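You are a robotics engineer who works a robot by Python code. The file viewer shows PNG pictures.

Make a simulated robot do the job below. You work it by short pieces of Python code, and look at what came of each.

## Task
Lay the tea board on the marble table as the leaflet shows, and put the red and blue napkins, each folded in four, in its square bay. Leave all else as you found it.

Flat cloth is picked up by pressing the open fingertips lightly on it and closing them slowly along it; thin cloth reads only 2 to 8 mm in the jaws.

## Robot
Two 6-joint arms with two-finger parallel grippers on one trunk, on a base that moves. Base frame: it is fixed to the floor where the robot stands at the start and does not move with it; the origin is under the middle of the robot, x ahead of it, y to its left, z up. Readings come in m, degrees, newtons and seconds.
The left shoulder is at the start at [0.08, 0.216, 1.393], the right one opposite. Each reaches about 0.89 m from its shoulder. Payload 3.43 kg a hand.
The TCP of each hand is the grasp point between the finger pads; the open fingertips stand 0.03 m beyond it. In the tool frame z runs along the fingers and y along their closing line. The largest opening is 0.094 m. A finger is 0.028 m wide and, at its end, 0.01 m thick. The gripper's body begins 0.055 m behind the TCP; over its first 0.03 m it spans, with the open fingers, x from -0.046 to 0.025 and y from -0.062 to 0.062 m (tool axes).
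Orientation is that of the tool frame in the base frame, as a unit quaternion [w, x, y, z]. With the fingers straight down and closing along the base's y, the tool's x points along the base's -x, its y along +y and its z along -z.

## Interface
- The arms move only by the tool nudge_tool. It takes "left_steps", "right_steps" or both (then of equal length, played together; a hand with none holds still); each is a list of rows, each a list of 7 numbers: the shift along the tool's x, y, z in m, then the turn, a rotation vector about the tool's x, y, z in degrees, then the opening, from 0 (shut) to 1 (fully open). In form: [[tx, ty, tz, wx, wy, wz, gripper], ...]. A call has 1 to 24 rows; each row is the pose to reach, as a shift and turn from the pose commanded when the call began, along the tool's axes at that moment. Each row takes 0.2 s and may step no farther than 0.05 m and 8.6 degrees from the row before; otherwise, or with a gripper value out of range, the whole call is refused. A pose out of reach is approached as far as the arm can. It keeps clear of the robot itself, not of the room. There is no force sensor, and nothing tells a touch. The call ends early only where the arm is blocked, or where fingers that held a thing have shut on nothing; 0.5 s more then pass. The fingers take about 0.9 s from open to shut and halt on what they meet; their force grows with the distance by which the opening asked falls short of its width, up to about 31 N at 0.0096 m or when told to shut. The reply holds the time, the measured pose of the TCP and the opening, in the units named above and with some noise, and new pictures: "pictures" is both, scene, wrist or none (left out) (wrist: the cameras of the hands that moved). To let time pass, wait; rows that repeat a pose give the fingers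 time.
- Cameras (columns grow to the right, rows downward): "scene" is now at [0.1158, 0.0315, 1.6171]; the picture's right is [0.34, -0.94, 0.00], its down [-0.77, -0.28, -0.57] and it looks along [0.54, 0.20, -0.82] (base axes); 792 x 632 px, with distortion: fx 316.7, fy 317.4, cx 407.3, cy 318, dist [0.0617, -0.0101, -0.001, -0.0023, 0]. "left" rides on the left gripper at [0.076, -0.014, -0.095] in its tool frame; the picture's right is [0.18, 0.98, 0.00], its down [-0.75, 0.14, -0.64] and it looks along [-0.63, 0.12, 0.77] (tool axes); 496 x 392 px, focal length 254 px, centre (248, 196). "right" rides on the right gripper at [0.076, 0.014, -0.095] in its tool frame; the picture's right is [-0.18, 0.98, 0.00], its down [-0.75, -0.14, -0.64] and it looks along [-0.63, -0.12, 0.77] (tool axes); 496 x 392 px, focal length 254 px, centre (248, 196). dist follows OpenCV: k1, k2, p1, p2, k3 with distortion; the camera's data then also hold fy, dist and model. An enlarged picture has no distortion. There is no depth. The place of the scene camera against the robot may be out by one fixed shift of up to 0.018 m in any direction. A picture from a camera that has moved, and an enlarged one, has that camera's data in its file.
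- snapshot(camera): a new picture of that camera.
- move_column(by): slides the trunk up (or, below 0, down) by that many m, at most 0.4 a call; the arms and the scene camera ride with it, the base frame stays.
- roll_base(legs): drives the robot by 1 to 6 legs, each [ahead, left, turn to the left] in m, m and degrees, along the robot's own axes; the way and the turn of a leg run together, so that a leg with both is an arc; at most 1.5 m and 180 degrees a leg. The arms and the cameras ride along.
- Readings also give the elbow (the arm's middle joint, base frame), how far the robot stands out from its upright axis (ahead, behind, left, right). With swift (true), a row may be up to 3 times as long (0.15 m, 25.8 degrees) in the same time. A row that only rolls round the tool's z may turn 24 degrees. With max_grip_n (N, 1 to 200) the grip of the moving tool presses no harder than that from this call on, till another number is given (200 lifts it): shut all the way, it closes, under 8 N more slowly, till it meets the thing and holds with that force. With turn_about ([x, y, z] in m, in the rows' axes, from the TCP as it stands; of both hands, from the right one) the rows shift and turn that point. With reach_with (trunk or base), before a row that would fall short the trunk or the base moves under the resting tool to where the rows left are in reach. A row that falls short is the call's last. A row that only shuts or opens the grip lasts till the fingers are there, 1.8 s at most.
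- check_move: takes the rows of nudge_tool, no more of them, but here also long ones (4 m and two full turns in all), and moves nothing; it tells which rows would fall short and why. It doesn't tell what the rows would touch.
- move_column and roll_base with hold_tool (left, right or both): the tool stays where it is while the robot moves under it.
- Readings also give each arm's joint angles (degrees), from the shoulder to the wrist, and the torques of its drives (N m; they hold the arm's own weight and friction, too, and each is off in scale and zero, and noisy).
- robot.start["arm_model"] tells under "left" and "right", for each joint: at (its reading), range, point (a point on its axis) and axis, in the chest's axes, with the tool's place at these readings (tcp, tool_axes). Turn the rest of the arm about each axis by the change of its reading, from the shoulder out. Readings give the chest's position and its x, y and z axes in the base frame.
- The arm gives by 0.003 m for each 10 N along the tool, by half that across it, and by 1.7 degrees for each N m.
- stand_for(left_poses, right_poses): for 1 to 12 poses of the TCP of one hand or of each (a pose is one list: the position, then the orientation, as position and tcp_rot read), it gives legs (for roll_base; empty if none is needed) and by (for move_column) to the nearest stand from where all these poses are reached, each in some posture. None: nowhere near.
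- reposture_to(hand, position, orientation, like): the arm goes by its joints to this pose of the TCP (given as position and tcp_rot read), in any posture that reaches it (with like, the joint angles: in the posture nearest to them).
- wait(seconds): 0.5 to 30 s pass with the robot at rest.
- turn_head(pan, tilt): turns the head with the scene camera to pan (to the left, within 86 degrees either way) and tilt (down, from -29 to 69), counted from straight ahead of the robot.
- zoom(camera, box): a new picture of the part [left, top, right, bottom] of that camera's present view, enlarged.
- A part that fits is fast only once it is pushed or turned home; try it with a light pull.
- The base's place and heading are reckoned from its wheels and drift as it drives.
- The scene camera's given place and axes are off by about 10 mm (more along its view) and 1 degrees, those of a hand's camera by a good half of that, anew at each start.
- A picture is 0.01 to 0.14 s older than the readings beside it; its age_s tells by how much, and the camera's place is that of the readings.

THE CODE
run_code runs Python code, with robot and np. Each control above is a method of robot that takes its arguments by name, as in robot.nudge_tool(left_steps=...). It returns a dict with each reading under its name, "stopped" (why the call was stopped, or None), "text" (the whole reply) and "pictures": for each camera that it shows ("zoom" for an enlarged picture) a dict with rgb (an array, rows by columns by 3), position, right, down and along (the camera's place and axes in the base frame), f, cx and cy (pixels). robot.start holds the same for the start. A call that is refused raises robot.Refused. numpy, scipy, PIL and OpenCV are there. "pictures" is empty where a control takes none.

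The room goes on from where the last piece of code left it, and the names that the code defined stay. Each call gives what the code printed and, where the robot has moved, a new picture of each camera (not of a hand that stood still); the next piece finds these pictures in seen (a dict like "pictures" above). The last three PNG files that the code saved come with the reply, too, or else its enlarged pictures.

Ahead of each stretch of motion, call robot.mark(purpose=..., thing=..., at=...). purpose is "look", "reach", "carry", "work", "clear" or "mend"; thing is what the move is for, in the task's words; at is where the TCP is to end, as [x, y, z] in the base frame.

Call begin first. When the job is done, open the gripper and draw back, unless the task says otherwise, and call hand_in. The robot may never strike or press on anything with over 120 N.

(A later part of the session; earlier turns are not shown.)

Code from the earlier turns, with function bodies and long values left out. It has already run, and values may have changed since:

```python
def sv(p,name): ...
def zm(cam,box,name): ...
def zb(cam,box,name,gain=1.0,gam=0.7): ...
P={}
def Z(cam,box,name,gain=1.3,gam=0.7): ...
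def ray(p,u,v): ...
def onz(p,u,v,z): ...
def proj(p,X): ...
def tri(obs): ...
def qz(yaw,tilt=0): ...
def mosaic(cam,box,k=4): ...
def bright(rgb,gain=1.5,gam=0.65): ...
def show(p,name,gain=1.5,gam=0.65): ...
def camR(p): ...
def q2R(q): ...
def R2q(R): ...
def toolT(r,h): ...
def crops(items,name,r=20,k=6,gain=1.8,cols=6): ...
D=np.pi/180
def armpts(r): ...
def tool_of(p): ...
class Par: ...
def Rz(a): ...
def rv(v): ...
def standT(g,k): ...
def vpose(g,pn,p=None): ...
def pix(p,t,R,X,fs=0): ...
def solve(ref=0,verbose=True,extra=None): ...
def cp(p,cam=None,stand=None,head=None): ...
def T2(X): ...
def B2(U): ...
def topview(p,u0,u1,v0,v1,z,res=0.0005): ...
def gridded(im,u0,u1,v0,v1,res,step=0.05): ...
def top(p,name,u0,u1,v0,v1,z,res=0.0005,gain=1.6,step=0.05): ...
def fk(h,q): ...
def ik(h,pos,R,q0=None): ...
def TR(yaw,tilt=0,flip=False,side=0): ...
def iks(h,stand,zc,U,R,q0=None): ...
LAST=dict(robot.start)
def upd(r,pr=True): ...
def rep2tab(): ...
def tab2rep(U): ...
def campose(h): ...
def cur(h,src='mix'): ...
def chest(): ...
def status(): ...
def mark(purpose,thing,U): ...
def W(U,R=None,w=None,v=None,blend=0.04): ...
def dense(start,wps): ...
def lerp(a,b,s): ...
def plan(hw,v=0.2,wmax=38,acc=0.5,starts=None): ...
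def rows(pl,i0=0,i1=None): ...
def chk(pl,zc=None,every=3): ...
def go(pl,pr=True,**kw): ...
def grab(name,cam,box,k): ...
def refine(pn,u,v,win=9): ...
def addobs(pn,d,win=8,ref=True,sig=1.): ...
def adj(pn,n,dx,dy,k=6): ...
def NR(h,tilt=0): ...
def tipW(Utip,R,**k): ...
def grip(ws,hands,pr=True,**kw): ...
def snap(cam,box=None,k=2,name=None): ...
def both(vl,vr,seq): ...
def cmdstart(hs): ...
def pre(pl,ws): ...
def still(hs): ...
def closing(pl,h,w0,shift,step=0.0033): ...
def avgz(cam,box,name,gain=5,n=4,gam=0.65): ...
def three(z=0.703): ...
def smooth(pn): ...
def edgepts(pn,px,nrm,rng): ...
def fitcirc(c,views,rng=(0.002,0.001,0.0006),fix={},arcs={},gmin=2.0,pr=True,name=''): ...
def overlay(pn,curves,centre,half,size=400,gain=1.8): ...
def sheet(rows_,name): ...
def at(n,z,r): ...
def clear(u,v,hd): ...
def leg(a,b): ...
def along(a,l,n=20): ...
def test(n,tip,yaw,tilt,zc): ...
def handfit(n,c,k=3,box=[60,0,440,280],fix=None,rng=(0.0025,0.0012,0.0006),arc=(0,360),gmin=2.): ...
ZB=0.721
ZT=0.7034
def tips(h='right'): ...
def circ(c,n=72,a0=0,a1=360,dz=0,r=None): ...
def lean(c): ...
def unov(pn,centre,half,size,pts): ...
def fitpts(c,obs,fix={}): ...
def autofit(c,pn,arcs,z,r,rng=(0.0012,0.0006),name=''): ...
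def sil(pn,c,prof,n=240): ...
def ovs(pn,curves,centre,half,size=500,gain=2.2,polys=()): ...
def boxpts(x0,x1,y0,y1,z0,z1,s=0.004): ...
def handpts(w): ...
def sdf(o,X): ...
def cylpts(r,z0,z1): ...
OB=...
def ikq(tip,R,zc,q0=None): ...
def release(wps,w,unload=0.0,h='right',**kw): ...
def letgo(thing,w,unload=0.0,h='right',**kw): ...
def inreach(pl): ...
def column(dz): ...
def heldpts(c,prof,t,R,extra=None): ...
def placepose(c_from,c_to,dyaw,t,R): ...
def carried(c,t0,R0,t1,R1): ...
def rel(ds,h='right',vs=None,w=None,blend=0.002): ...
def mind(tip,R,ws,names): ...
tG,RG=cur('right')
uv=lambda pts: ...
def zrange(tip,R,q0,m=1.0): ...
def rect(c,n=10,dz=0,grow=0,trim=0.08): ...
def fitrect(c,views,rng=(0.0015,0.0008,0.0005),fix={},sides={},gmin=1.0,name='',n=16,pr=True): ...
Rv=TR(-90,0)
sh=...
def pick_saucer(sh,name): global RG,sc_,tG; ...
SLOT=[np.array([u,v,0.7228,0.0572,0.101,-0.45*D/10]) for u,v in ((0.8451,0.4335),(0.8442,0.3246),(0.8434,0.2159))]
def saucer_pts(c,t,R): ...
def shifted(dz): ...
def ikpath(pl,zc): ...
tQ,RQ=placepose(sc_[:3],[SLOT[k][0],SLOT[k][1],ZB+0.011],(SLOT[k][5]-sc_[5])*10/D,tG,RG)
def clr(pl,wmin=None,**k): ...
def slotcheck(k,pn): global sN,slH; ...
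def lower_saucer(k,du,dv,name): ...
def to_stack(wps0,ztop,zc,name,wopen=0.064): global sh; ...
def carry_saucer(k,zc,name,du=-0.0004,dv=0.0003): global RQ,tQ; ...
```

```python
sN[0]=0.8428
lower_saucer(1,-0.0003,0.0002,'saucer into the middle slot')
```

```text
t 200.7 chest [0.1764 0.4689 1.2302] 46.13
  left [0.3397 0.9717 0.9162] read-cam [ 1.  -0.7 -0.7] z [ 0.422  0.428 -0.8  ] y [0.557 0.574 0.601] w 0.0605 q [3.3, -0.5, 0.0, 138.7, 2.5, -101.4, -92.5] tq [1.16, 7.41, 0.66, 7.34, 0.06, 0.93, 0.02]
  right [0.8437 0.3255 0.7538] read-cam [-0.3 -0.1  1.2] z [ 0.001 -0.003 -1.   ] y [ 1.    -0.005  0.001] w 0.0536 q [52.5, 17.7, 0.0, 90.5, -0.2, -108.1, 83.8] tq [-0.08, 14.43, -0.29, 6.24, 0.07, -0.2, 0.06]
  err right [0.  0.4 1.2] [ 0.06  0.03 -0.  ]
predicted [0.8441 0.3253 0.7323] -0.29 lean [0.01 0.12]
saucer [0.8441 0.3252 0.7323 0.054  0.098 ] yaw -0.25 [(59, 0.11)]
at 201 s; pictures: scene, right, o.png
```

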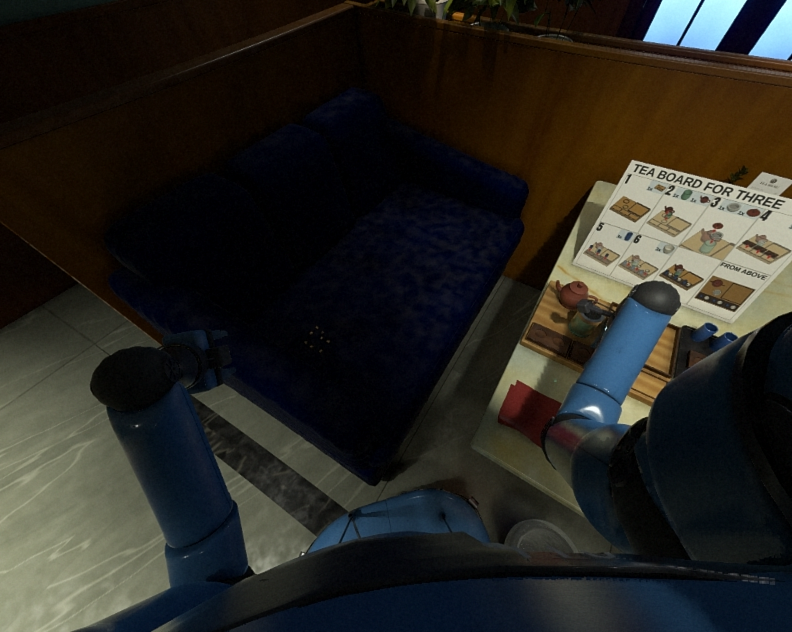

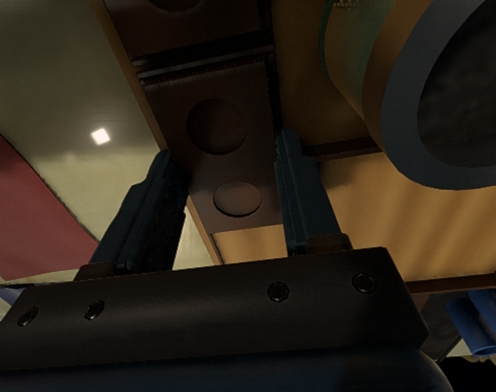

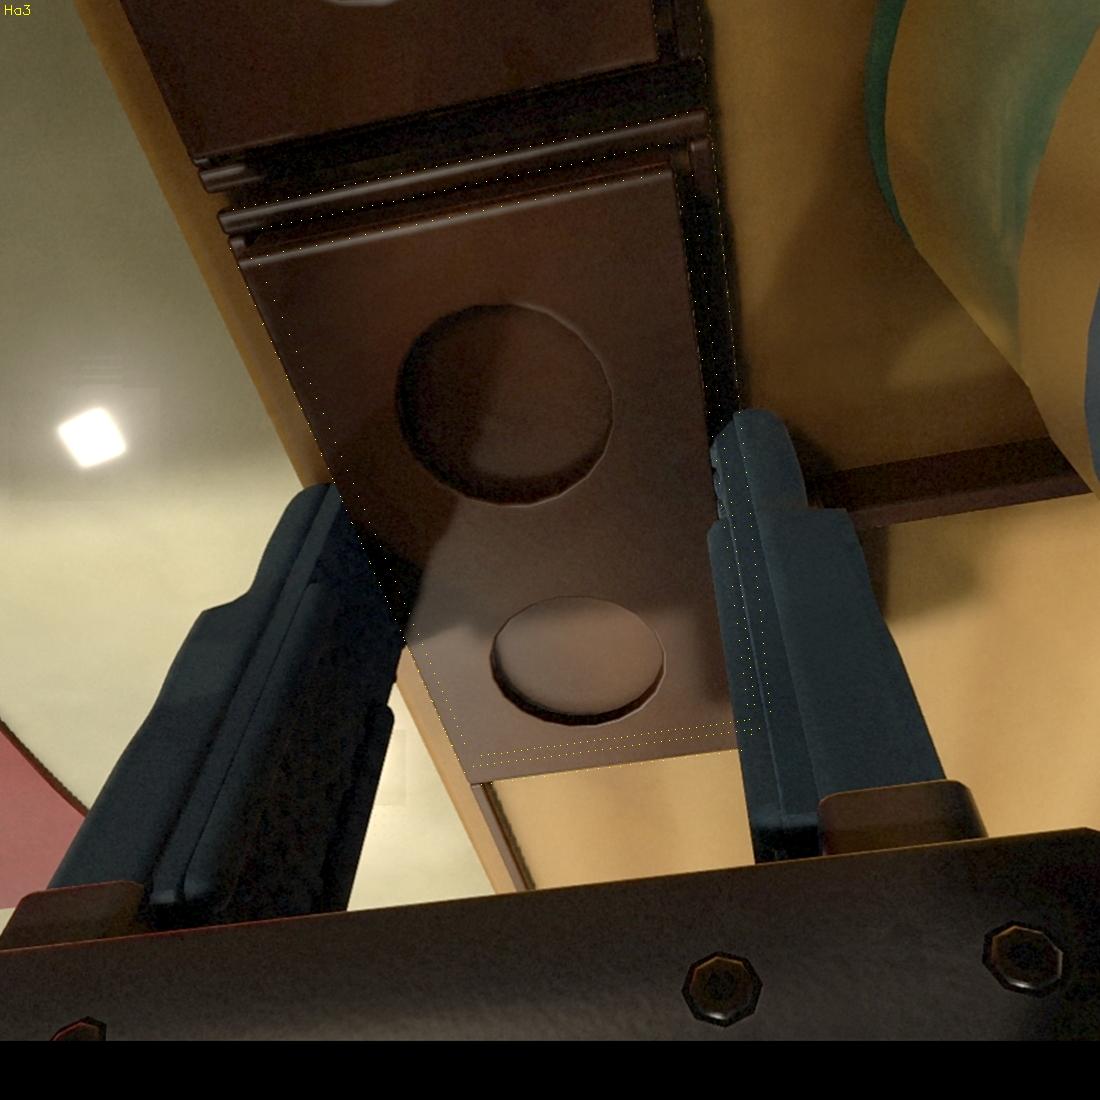

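```python
OB['s2']=('b',0.8171,0.8711,0.276,0.374,ZB,0.732)
to_stack(lambda tp:[tipW(tp+[0,0,0.027],Rv,w=0.0595,v=0.1,blend=0.008)],0.7144,1.083,'third saucer',wopen=0.0595)
```

```text
clear: [('board', 'fm', 1.4, 0.0), ('board', 'fp', 1.5, 0.0), ('bayN', 'fp', 1.7, 1.0), ('bayL', 'fp', 1.7, 1.0), ('s2', 'fp', 2.6, 0.0), ('s2', 'fm', 2.7, 0.0)]
t 206.6 chest [0.1763 0.4687 1.0824] 46.13
  left [0.3398 0.972  0.7696] read-cam [ 1.1 -1.  -0.7] z [ 0.422  0.428 -0.799] y [0.557 0.574 0.601] w 0.0605 q [3.3, -0.3, 0.0, 138.7, 2.5, -101.6, -92.5] tq [1.14, 7.26, 0.85, 7.18, 0.06, 1.02, 0.06]
  right [0.9791 0.0737 0.7676] read-cam [-0.3 -0.1  1.2] z [-0.001 -0.    -1.   ] y [ 1.     0.003 -0.001] w 0.0727 q [73.3, 65.7, 0.0, 32.2, 0.0, -97.9, 62.7] tq [-0.07, 25.7, -0.28, 6.43, 0.03, -0.01, 0.07]
third saucer [0.9798 0.0739 0.7144 0.054  0.098 ] yaw 0.27 [(44, 0.12)]
at 207 s; pictures: scene, right, left, o.png, z2.png
```

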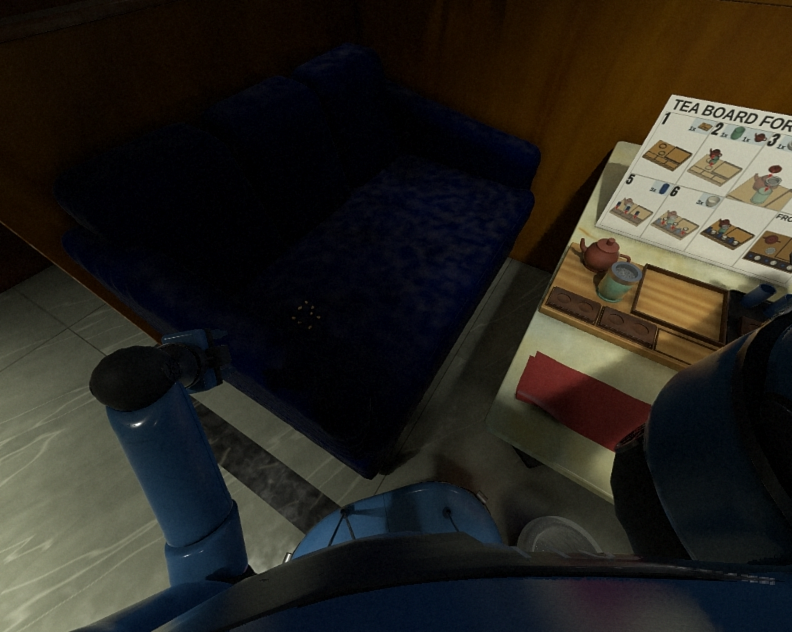

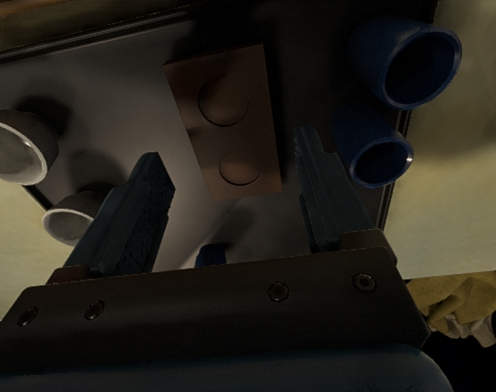

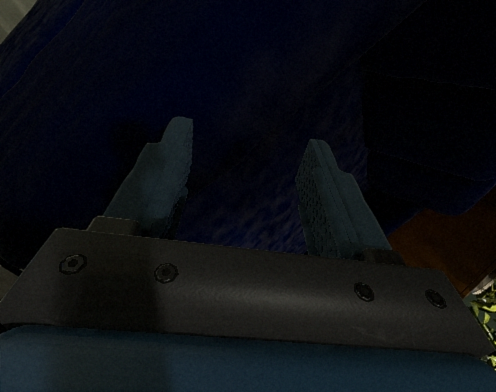

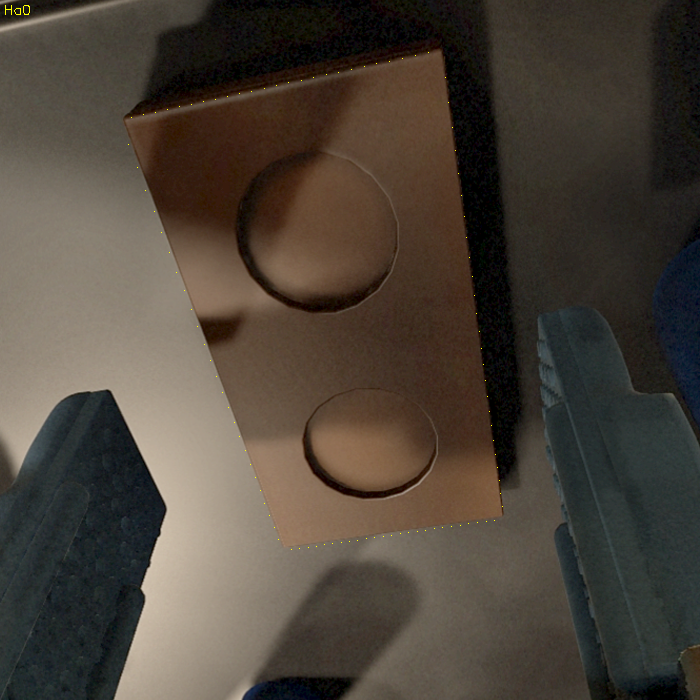

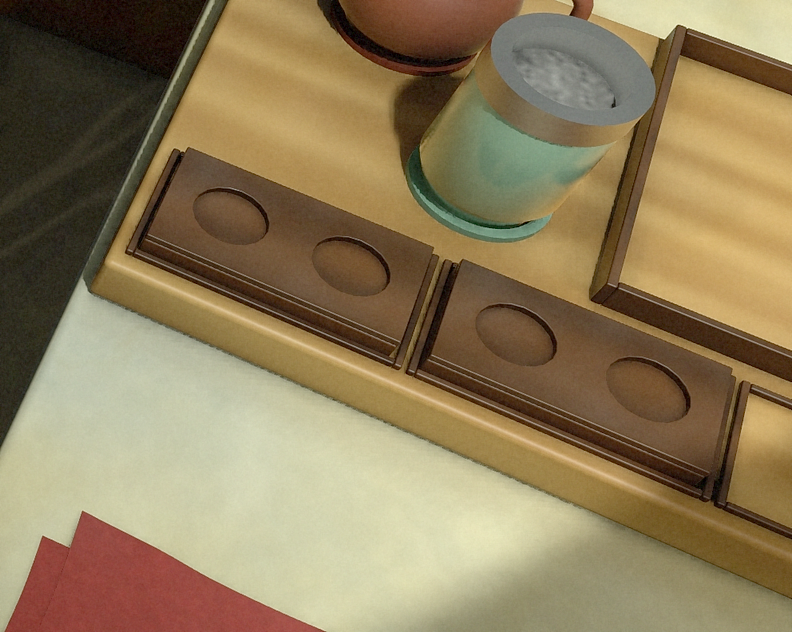

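```python
grab('SB3','scene',[535,275,690,385],6)
a1=fitrect([0.8482,0.4338,0.7318,0.054,0.098,-0.0008],['SB3'],fix={2:0.7318,3:0.054,4:0.098},name='s1',sides={'SB3':[1,3]})
a2=fitrect([0.8478,0.3252,0.7318,0.054,0.098,-0.0005],['SB3'],fix={2:0.7318,3:0.054,4:0.098},name='s2',sides={'SB3':[1,3]})
for v in (0.4573,0.4103,0.3487,0.3017):
    fitcirc([0.848,v,0.7318,0.0145],['SB3'],rng=(0.0015,0.0007,0.0004),fix={2:0.7318,3:0.0145},name='recess',gmin=0.7,arcs={'SB3':(90,270)})
avgz('scene',[590,300,665,360],'z2',gain=2.8,n=6)
top(cp('SB3'),'t1',0.80,0.90,0.25,0.50,0.7318,res=0.00018,gain=2.4,step=0.02);
```

```text
s1 [0.8491 0.435  0.7318 0.054  0.098 ] yaw -0.58 [(32, 0.01)]
s2 [0.8483 0.3246 0.7318 0.054  0.098 ] yaw -0.41 [(32, 0.01)]
recess [0.8494 0.4582 0.7318 0.0145] [(72, 0.09)]
recess [0.8489 0.4113 0.7318 0.0145] [(72, 0.09)]
recess [0.8485 0.3497 0.7318 0.0145] [(72, 0.07)]
recess [0.8481 0.3027 0.7318 0.0145] [(72, 0.08)]
at 207 s; pictures: z2.png, t1.png
```

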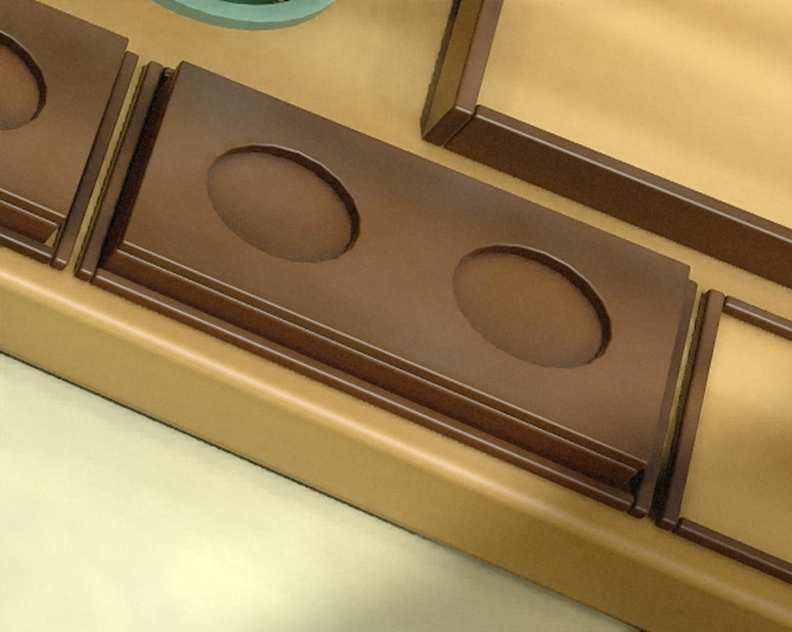

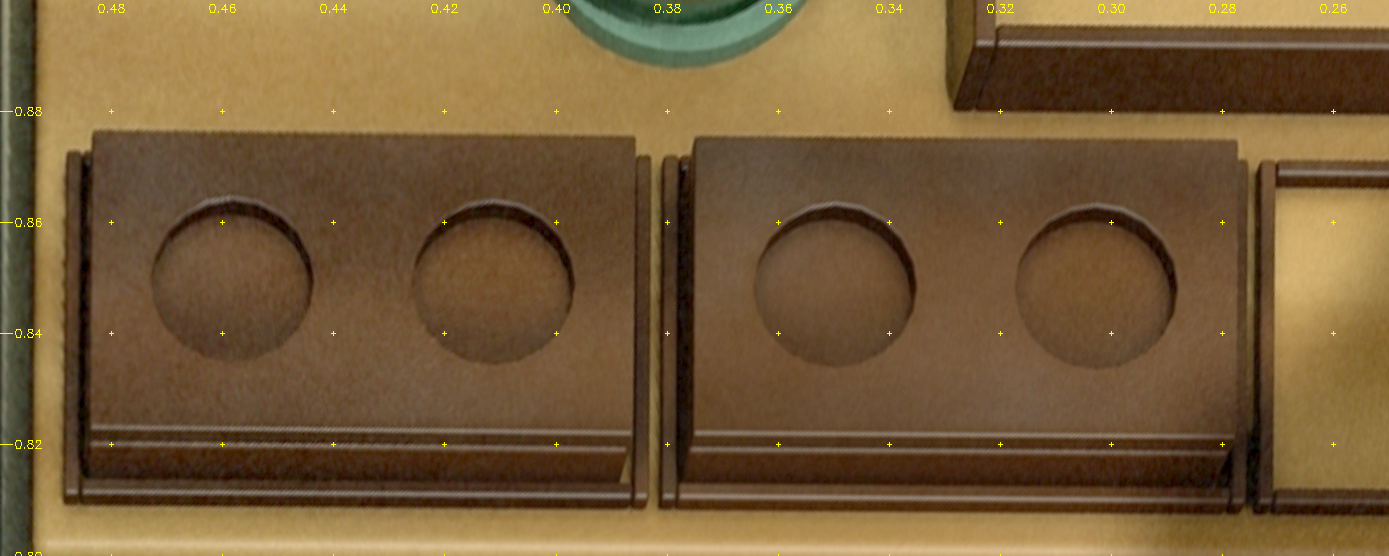

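```python
sh2=sh.copy()
def pick_saucer(sh,name,depth=0.0066):
    global tG,RG,sc_
    R_=TR(-90+sh[5]*10/D,0); tip=np.array([sh[0]+0.0003,sh[1],sh[2]-depth])
    pl=plan({'right':[tipW((tip+tips())/2+[0,0,0.002],R_,w=0.068,v=0.08,blend=0.005),tipW(tip,R_,w=0.068,v=0.05)]})
    clr(pl,lim=0.012)
    if not inreach(pl): return
    mark('reach',name,tip+[0,0,0.03]); r=go(pl,pr=False); print('tips',tips(),tip)
    if abs(tips()[2]-tip[2])>0.0015: print('height off'); return
    r=grip([0.0],['right'],max_grip_n=25)
    tG,RG=cur('right'); grab('Ha1','right',[60,0,440,280],3)
    sc_=fitrect(sh,['Ha1'],fix={2:sh[2],3:0.054,4:0.098},name='gripped')
pick_saucer(sh,'third saucer')
OB.pop('stack')
if 0.052<LAST['right_width']<0.055: carry_saucer(2,1.215,'saucer into the right slot',du=0.0001,dv=0.0002)
```

```text
clear: [('trayfloor', 'fp', 4.4, 4.0), ('trayfloor', 'fm', 4.4, 4.0), ('stack', 'fp', 6.8, 2.75), ('stack', 'fm', 6.8, 4.0), ('table', 'fp', 9.1, 4.0), ('table', 'fm', 9.1, 4.0), ('b2', 'fp', 9.1, 0.25)]
tips [0.9802 0.0737 0.7068] [0.9801 0.0739 0.7078]
t 209.4 chest [0.1766 0.4688 1.0823] 46.13
  left [0.34   0.9722 0.769 ] read-cam [ 1.  -1.  -0.6] z [ 0.421  0.428 -0.8  ] y [0.557 0.574 0.6  ] w 0.0605 q [3.3, -0.3, 0.0, 138.7, 2.5, -101.5, -92.5] tq [0.95, 7.42, 0.72, 7.44, 0.06, 0.86, 0.09]
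  right [0.9805 0.0738 0.7364] read-cam [-0.3 -0.   1.2] z [-0.003 -0.    -1.   ] y [ 1.     0.003 -0.003] w 0.0536 q [73.2, 67.1, 0.0, 23.7, -0.1, -90.9, 62.7] tq [-0.11, 25.85, -0.34, 7.0, 0.06, -0.1, 0.03]
gripped [0.9807 0.0739 0.7144 0.054  0.098 ] yaw 0.21 [(45, 0.08)]
  clear: [('bayN', 'fp', 5.3, 9.0), ('board', 'held', 7.0, 9.0), ('board', 'fp', 9.9, 9.0), ('board', 'fm', 10.0, 9.0), ('s2', 'held', 10.7, 9.0)]
  ik: worst e 0.0 J6 -113.0 J4 min 32.0 elbow z 0.894 J1 66.0 73.0 J7 63.0 71.0 9 rows
t 213.8 chest [0.1766 0.4689 1.2148] 46.13
  left [0.3404 0.9719 0.9018] read-cam [ 1.  -0.7 -0.7] z [ 0.421  0.427 -0.8  ] y [0.557 0.574 0.6  ] w 0.0605 q [3.2, -0.3, 0.0, 138.7, 2.4, -101.6, -92.5] tq [0.83, 7.42, 0.83, 7.51, 0.07, 0.87, 0.03]
  right [0.8432 0.216  0.7615] read-cam [-0.2 -0.   1.2] z [ 0.    -0.002 -1.   ] y [ 1.    -0.007  0.   ] w 0.0536 q [65.6, 22.3, 0.0, 87.7, -0.1, -110.0, 70.9] tq [-0.15, 17.18, -0.32, 6.8, 0.08, -0.02, 0.07]
  err right [-0.1 -0.   0.5] [-0.1  -0.18  0.12]
predicted [0.8435 0.2161 0.7395] -0.33 lean [-0.18  0.1 ]
saucer [0.8435 0.216  0.7395 0.054  0.098 ] yaw -0.32 [(48, 0.07)]
at 214 s; pictures: scene, right, left, o.png
```

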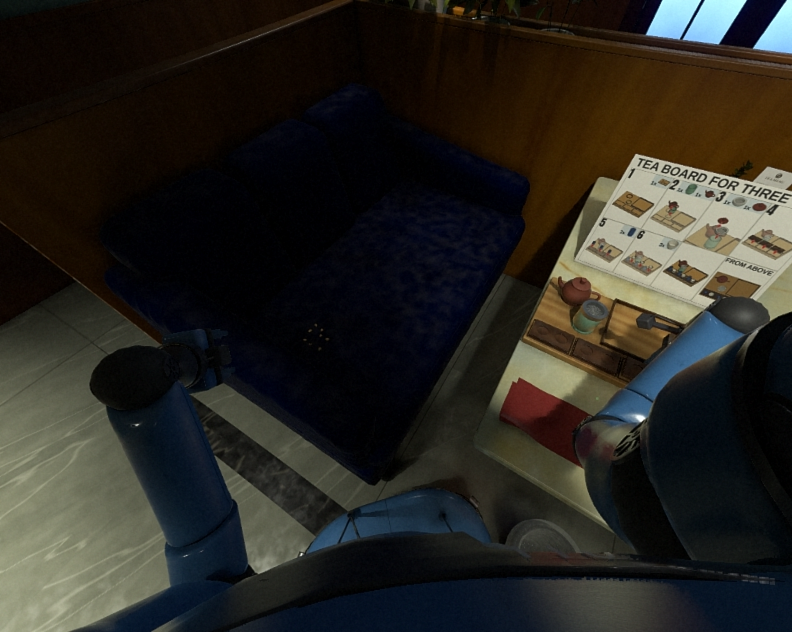

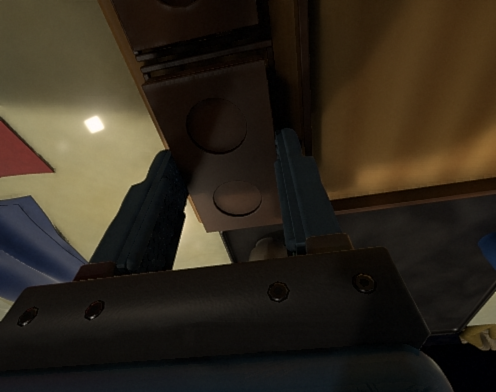

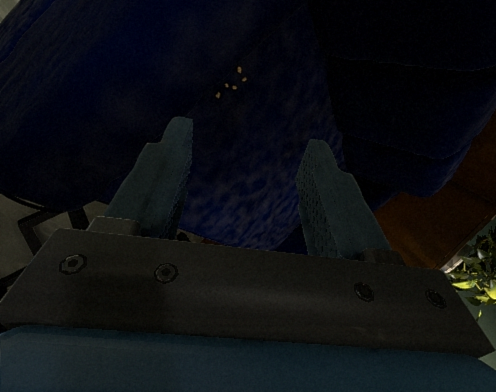

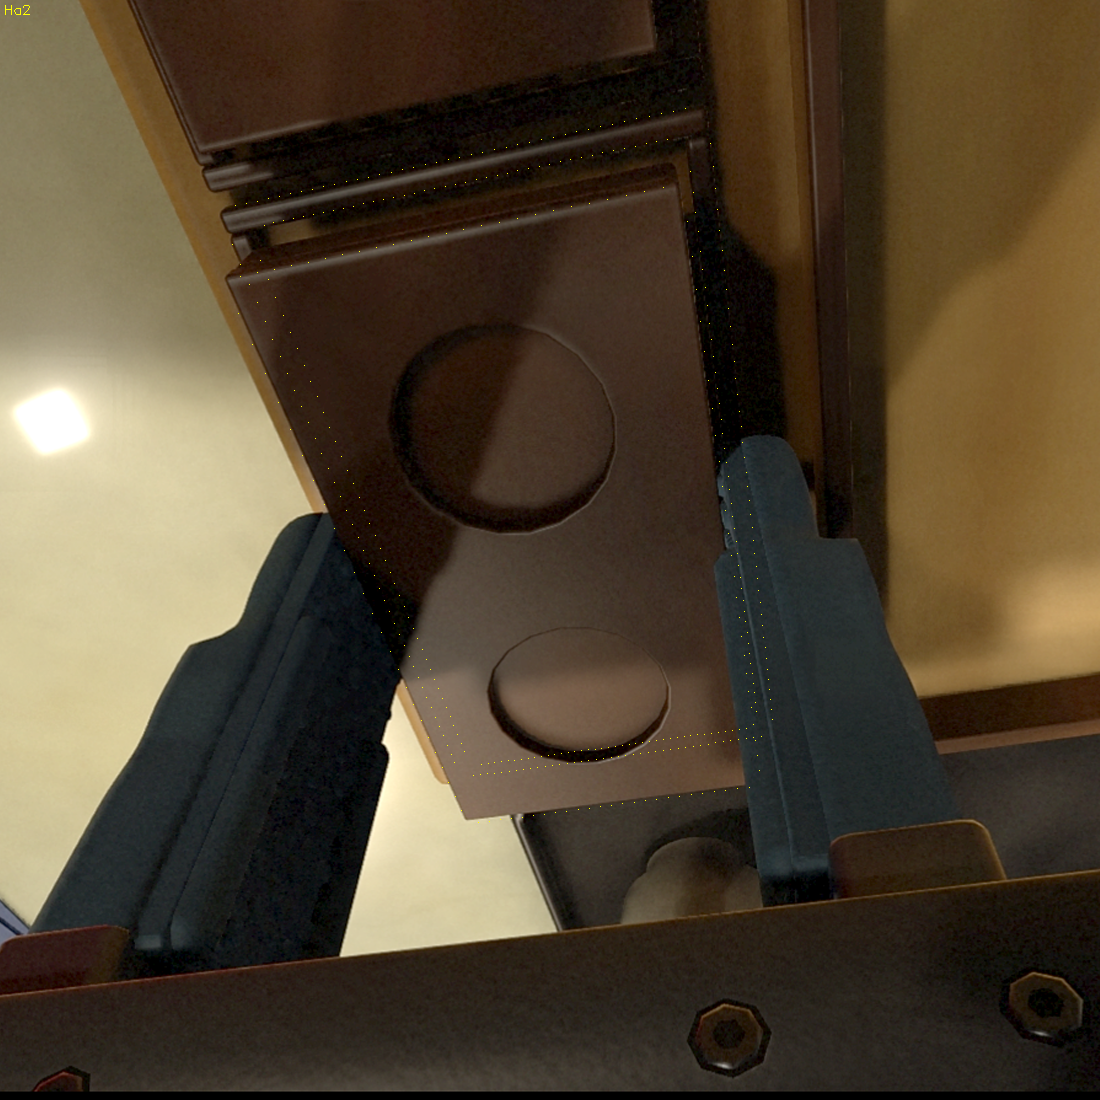

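```python
lower_saucer(2,-0.0002,-0.0003,'saucer into the right slot')
grab('LF','scene',[570,150,792,310],5); show(P['LF'],'lf',gain=1.1,gam=0.9)
```

```text
t 215.0 chest [0.1765 0.4689 1.2148] 46.13
  left [0.3404 0.972  0.9019] read-cam [ 1.  -0.7 -0.7] z [ 0.422  0.428 -0.8  ] y [0.557 0.574 0.6  ] w 0.0605 q [3.2, -0.2, 0.0, 138.7, 2.4, -101.6, -92.5] tq [1.33, 7.62, 0.84, 7.54, 0.07, 0.92, 0.08]
  right [0.8434 0.2155 0.7539] read-cam [-0.2 -0.   1.2] z [-0.    -0.002 -1.   ] y [ 1.    -0.007 -0.   ] w 0.0536 q [65.6, 22.1, 0.0, 86.6, -0.1, -108.7, 70.8] tq [-0.23, 16.18, -0.32, 6.96, 0.03, -0.01, 0.1]
  err right [ 0.5 -0.1  0.8] [ 0.01  0.04 -0.01]
predicted [0.8436 0.2155 0.7319] -0.33 lean [-0.14  0.09]
saucer [0.8431 0.2155 0.7319 0.054  0.098 ] yaw -0.43 [(43, 0.06)]
at 215 s; pictures: scene, right, o.png, lf.png
```

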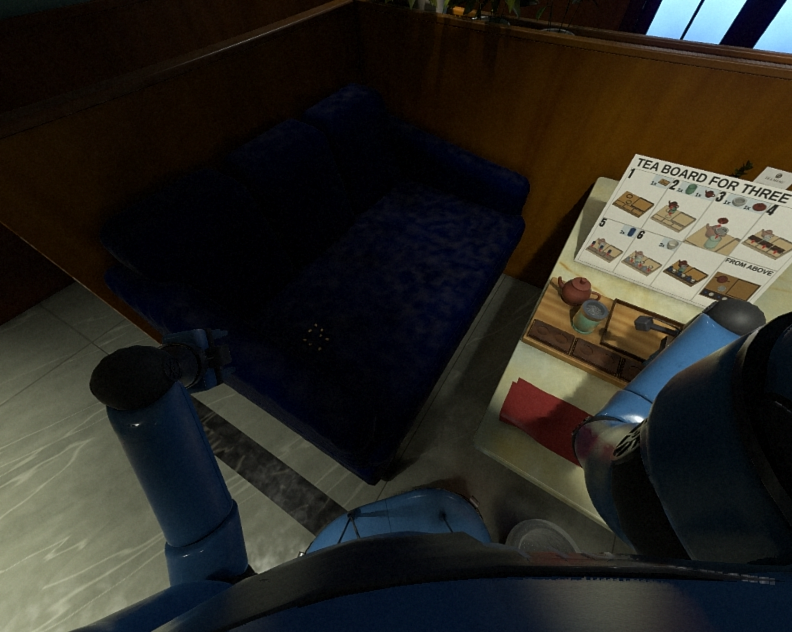

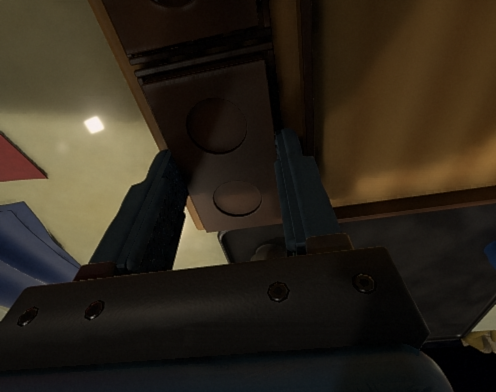

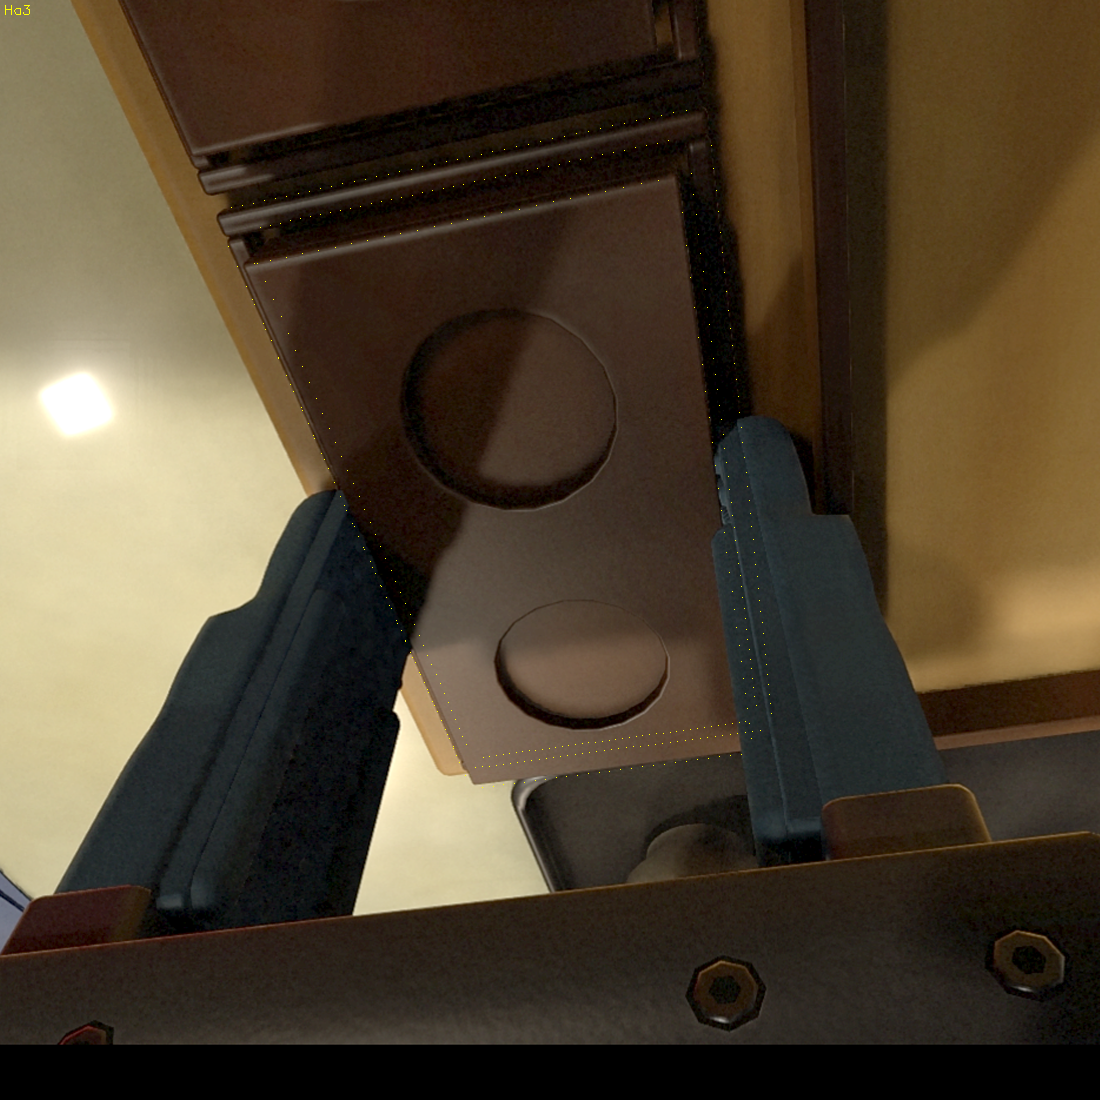

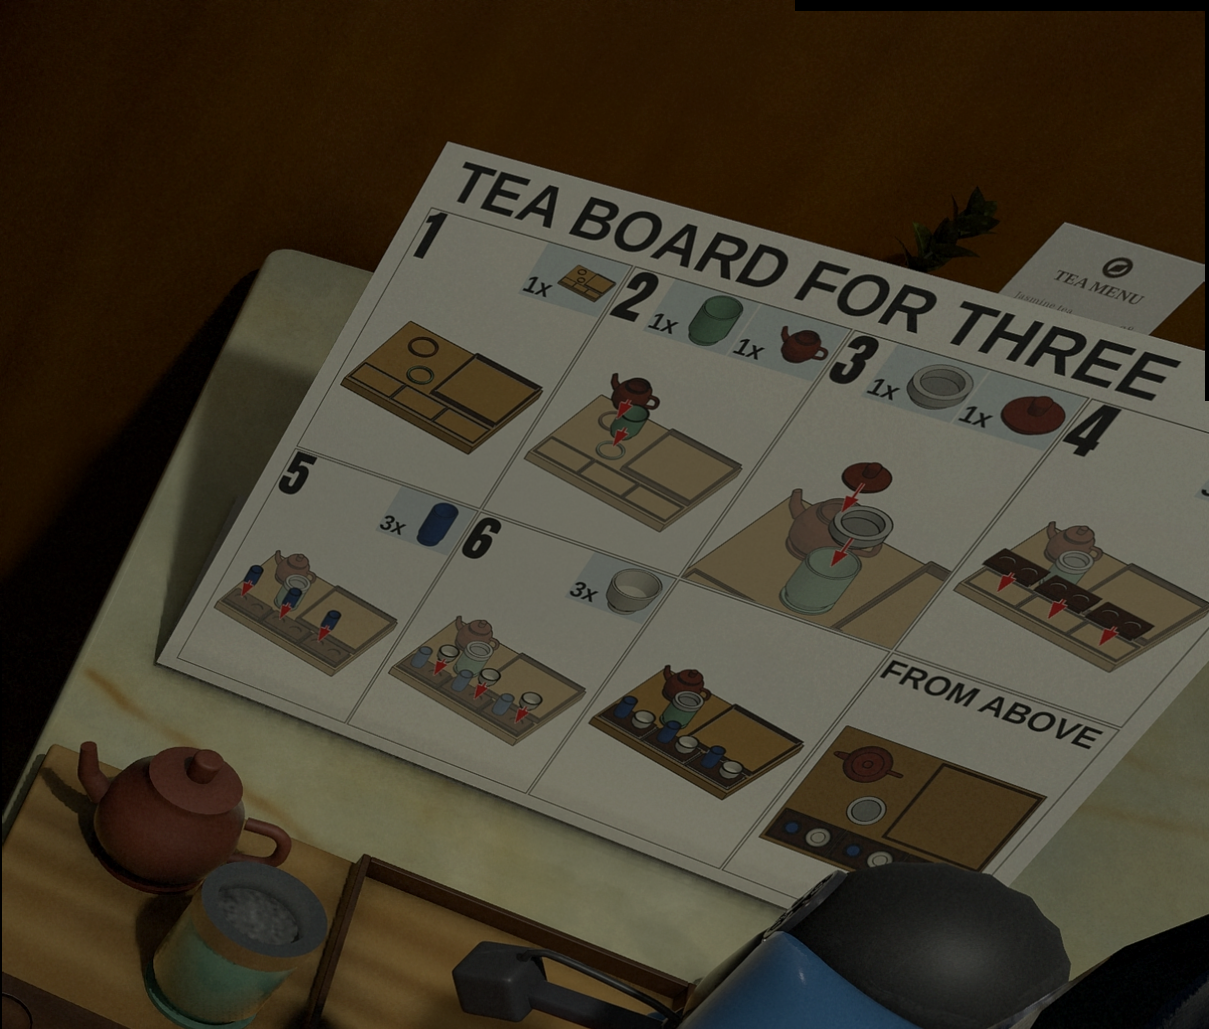

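```python
OB['s3']=('b',0.8164,0.8704,0.1665,0.2645,ZB,0.732)
REC=dict(L=[(0.8445,0.4571),(0.8442,0.3487),(0.8435,0.239)],R=[(0.8441,0.4101),(0.844,0.3017),(0.8433,0.192)])
q0=[60,40,0,70,0,-100,20]
for tl in (24,30,35):
    print('tilt',tl)
    for n,xy,yaws in (('b1',(1.064,0.1095),(-62,-75,-90)),('b2',(1.056,0.0678),(-25,)),('b3',(0.931,-0.0494),(-38,))):
        for yaw in yaws:
            R_=TR(yaw,tl); tip=np.r_[xy,0.7355]
            print('  ',n,yaw,zrange(tip,R_,q0),mind(tip,R_,(0.029,0.044),[k for k in ('b1','b2','w1','w2','w3','bayR','bayF','leaflet') if k!=n]))
    for k in range(3):
        yaw=(10,-4,-17)[k]
        print('   place',k,zrange(np.r_[REC['L'][k],0.783],TR(yaw,tl),q0),[ (zc,ikq(np.r_[REC['L'][k],0.761],TR(yaw,tl),zc,q0)[2]) for zc in (1.16,1.2)])
```

```text
tilt 24
   b1 -62 (1.04, 1.13) {'b2': 5.6, 'w1': 131.1, 'w2': 156.5, 'w3': 194.7, 'bayR': 33.8, 'bayF': 33.8, 'leaflet': 22.8}
   b1 -75 (1.04, 1.05) {'b2': 10.7, 'w1': 141.3, 'w2': 164.8, 'w3': 195.6, 'bayR': 37.1, 'bayF': 37.1, 'leaflet': 19.2}
   b1 -90 None {'b2': 14.9, 'w1': 151.8, 'w2': 165.9, 'w3': 198.8, 'bayR': 33.1, 'bayF': 33.1, 'leaflet': 19.0}
   b2 -25 (1.04, 1.185) {'b1': -6.3, 'w1': 88.6, 'w2': 117.0, 'w3': 139.0, 'bayR': 50.2, 'bayF': 50.2, 'leaflet': 56.0}
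   b3 -38 (1.04, 1.28) {'b1': 148.1, 'b2': 117.1, 'w1': 70.0, 'w2': 63.1, 'w3': 32.2, 'bayR': 127.4, 'bayF': 187.3, 'leaflet': 173.6}
   place 0 (1.125, 1.36) [(1.16, array([0.482, 0.393, 0.809])), (1.2, array([0.463, 0.39 , 0.844]))]
   place 1 (1.13, 1.36) [(1.16, array([0.478, 0.372, 0.807])), (1.2, array([0.459, 0.373, 0.843]))]
   place 2 (1.12, 1.36) [(1.16, array([0.489, 0.346, 0.812])), (1.2, array([0.472, 0.351, 0.847]))]
tilt 30
   b1 -62 (1.04, 1.165) {'b2': 6.2, 'w1': 126.5, 'w2': 154.9, 'w3': 195.0, 'bayR': 31.5, 'bayF': 31.5, 'leaflet': 27.5}
   b1 -75 (1.04, 1.095) {'b2': 11.3, 'w1': 138.9, 'w2': 165.1, 'w3': 196.5, 'bayR': 34.8, 'bayF': 34.8, 'leaflet': 21.8}
   b1 -90 None {'b2': 15.5, 'w1': 151.9, 'w2': 166.8, 'w3': 199.3, 'bayR': 30.8, 'bayF': 30.8, 'leaflet': 19.0}
   b2 -25 (1.04, 1.225) {'b1': -6.6, 'w1': 73.7, 'w2': 106.8, 'w3': 132.6, 'bayR': 49.2, 'bayF': 49.2, 'leaflet': 64.5}
   b3 -38 (1.04, 1.305) {'b1': 148.6, 'b2': 117.5, 'w1': 56.1, 'w2': 49.3, 'w3': 30.1, 'bayR': 117.8, 'bayF': 185.9, 'leaflet': 180.3}
   place 0 (1.09, 1.36) [(1.16, array([0.457, 0.389, 0.803])), (1.2, array([0.439, 0.386, 0.84 ]))]
   place 1 (1.095, 1.36) [(1.16, array([0.452, 0.373, 0.802])), (1.2, array([0.434, 0.374, 0.839]))]
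   place 2 (1.085, 1.36) [(1.16, array([0.466, 0.353, 0.805])), (1.2, array([0.449, 0.359, 0.841]))]
tilt 35
   b1 -62 (1.04, 1.185) {'b2': 6.8, 'w1': 122.9, 'w2': 153.6, 'w3': 195.2, 'bayR': 29.3, 'bayF': 29.3, 'leaflet': 31.5}
   b1 -75 (1.04, 1.115) {'b2': 12.0, 'w1': 137.1, 'w2': 165.3, 'w3': 197.2, 'bayR': 32.4, 'bayF': 32.5, 'leaflet': 24.0}
   b1 -90 None {'b2': 16.2, 'w1': 152.0, 'w2': 167.6, 'w3': 199.7, 'bayR': 28.5, 'bayF': 28.5, 'leaflet': 19.0}
   b2 -25 (1.04, 1.25) {'b1': -8.0, 'w1': 62.4, 'w2': 98.9, 'w3': 127.4, 'bayR': 37.4, 'bayF': 48.2, 'leaflet': 65.1}
   b3 -38 (1.04, 1.32) {'b1': 149.2, 'b2': 117.9, 'w1': 43.8, 'w2': 37.6, 'w3': 27.9, 'bayR': 110.5, 'bayF': 184.7, 'leaflet': 186.1}
   place 0 (1.06, 1.36) [(1.16, array([0.436, 0.385, 0.799])), (1.2, array([0.418, 0.382, 0.837]))]
   place 1 (1.065, 1.36) [(1.16, array([0.431, 0.374, 0.798])), (1.2, array([0.413, 0.375, 0.837]))]
   place 2 (1.055, 1.36) [(1.16, array([0.446, 0.359, 0.801])), (1.2, array([0.429, 0.364, 0.838]))]
at 215 s; pictures: none, as the robot has not moved
```

```python
def dirv(y): return np.array([np.cos(y*D),np.sin(y*D),0])
def bluetip(c,yaw): return np.array([c[0],c[1],0.736])+0.005*dirv(yaw)
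Rb=TR(-62,31); tipB=bluetip((1.064,0.1095),-62); preB=tipB-0.04*Rb[:,2]
dzc=1.16-chest()[0][2]
print(zrange(tipB,Rb,q0))
clr([(tipB-0.03*Rb[:,2]+d,Rb,0.044) for d in (-0.04*Rb[:,2],np.zeros(3))],sub=10)
letgo('saucer',0.0595)
tp=tips()
pl=plan({'right':[tipW(tp+[0,0,0.03],Rv,w=0.0595,v=0.1,blend=0.01),tipW(preB-[0,0,dzc],Rb,w=0.044,v=0.23)]})
clr(pl,lim=0.012)
if inreach(pl):
    mark('reach','blue cup',preB-0.03*Rb[:,2])
    r=go(pl,pr=False); column(dzc); status()
    grab('Hb','right',[60,0,440,260],3)
    bH=fitcirc([1.064,0.1095,0.7534,0.015],['Hb'],rng=(0.002,0.001,0.0006),fix={2:0.7534,3:0.015},name='b1 H',gmin=0.7)
    b2H=fitcirc([1.056,0.0678,0.7534,0.015],['Hb'],rng=(0.002,0.001,0.0006),fix={2:0.7534,3:0.015},name='b2 H',gmin=0.7)
    sheet([[ovs('Hb',[circ(bH),circ(b2H),circ(bH,dz=-0.05,r=0.0128)],[1.062,0.095,0.735],0.06,size=900,gain=3.5)]],'o')
    avgz('scene',[525,270,705,400],'z2',gain=2.4,n=3)
```

```text
(1.04, 1.165)
  clear: [('b2', 'fm', 1.3, 1.0), ('b1', 'fp', 7.0, 0.6000000000000001), ('b1', 'fm', 7.0, 0.6000000000000001), ('trayF', 'fp', 16.9, 1.0), ('trayL', 'fp', 17.5, 1.0)]
  clear: [('bayN', 'fp', 2.2, 0.0), ('s3', 'fm', 2.6, 0.0), ('board', 'fp', 2.7, 0.0), ('s3', 'fp', 2.7, 0.0), ('board', 'fm', 2.8, 0.0)]
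t 219.6 chest [0.1765 0.4688 1.1604] 46.13
  left [0.3397 0.9717 0.8473] read-cam [ 1.  -0.8 -0.9] z [ 0.422  0.428 -0.8  ] y [0.557 0.574 0.6  ] w 0.0605 q [3.2, -0.4, 0.0, 138.8, 2.5, -101.6, -92.5] tq [1.1, 7.2, 0.6, 7.28, 0.09, 0.99, 0.02]
  right [1.0493 0.136  0.7967] read-cam [-0.2 -0.1  1.2] z [ 0.244 -0.448 -0.86 ] y [0.885 0.466 0.008] w 0.0454 q [59.8, 52.5, 0.0, 45.0, -22.9, -76.9, 49.8] tq [-0.09, 24.38, -0.37, 6.93, -0.48, 0.39, 0.12]
b1 H [1.0642 0.1092 0.7534 0.015 ] [(72, 0.04)]
b2 H [1.0563 0.0676 0.7534 0.015 ] [(65, 0.09)]
at 220 s; pictures: scene, right, left, o.png, z2.png
```

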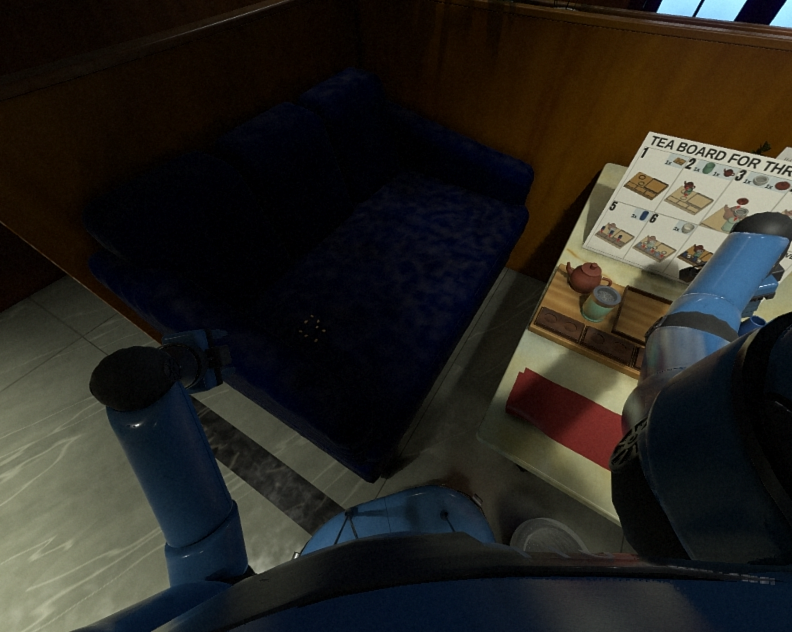

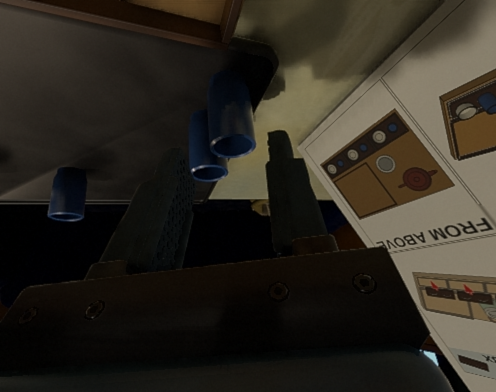

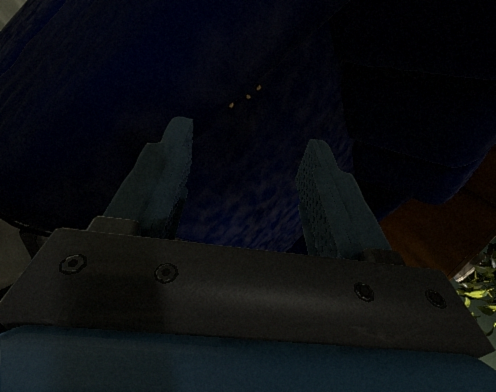

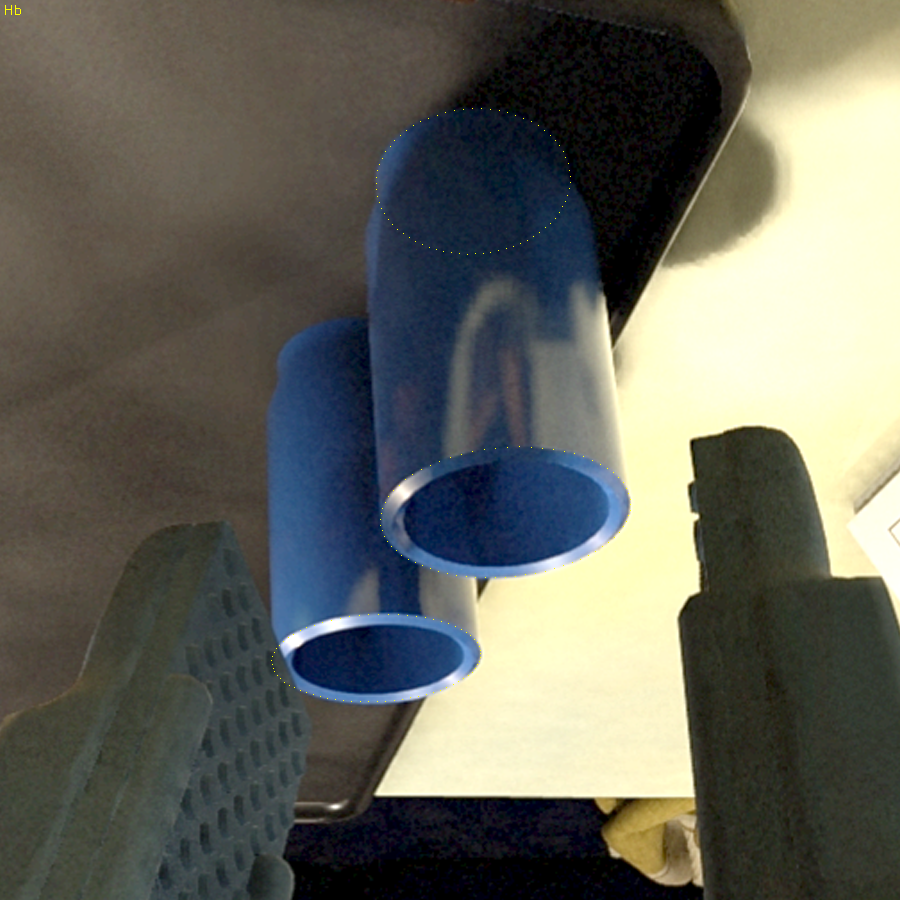

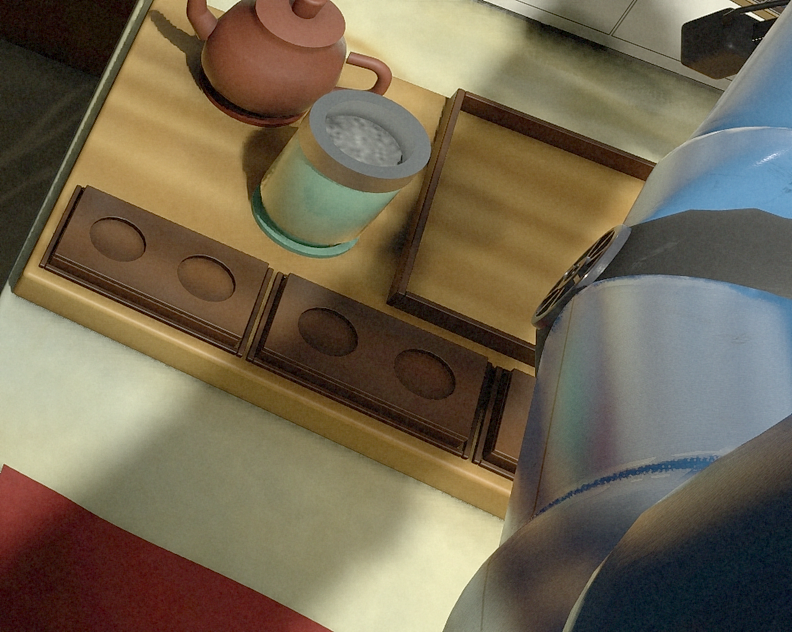

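```python
OB['b1']=('c',bH[0],bH[1],0.015,ZT,0.7535); OB['b2']=('c',b2H[0],b2H[1],0.015,ZT,0.7535)
def pick_cup(name,key,c,R_,tip,wopen,force,rr,arc=(0,360)):
    global tG,RG,cc
    pl=plan({'right':[tipW(tip,R_,w=wopen,v=0.07)]}); clr(pl,lim=0.012)
    if not inreach(pl): return False
    mark('reach',name,tip-0.03*R_[:,2]); r=go(pl,pr=False); t,Rm=cur('right')
    print('tips',tips(),tip,'rim in tool',Rm.T@(c[:3]-t))
    if np.linalg.norm(tips()-tip)>0.0025: print('off'); return False
    r=grip([0.0],['right'],max_grip_n=force)
    tG,RG=cur('right'); grab('Hc1','right',[110,30,370,260],3)
    cc=fitcirc(c,['Hc1'],rng=(0.0015,0.0008,0.0005),fix={2:c[2],3:rr},name='gripped',gmin=0.7,arcs={'Hc1':arc})
    OB.pop(key); return True
tipB=np.array([bH[0],bH[1],0.736])
if pick_cup('blue cup','b1',bH,Rb,tipB,0.043,24,0.015):
    sheet([[ovs('Hc1',[circ(cc),circ(cc,dz=-0.05,r=0.0128)],[cc[0],cc[1],0.735],0.05,size=800,gain=3.5)]],'o')
```

```text
clear: [('b2', 'fm', 6.3, 4.0), ('b1', 'fp', 6.5, 3.75), ('b1', 'fm', 6.5, 4.0)]
tips [1.063  0.1086 0.7351] [1.0642 0.1092 0.736 ] rim in tool [-0.0094  0.0013  0.0143]
t 222.3 chest [0.1767 0.4689 1.1603] 46.13
  left [0.3398 0.9715 0.8468] read-cam [ 1.  -0.8 -0.8] z [ 0.421  0.427 -0.8  ] y [0.557 0.574 0.6  ] w 0.0605 q [3.2, -0.4, 0.0, 138.7, 2.5, -101.5, -92.5] tq [1.2, 7.2, 1.02, 7.7, 0.06, 0.87, 0.1]
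  right [1.0564 0.1226 0.7605] read-cam [-0.2  0.   1.3] z [ 0.242 -0.456 -0.856] y [ 0.881  0.472 -0.003] w 0.0288 q [60.7, 57.5, 0.0, 28.4, -24.7, -65.9, 53.4] tq [-0.08, 25.89, -0.32, 7.01, -0.43, 0.26, 0.08]
gripped [1.0639 0.1105 0.7534 0.015 ] [(54, 0.15)]
at 222 s; pictures: scene, right, o.png
```

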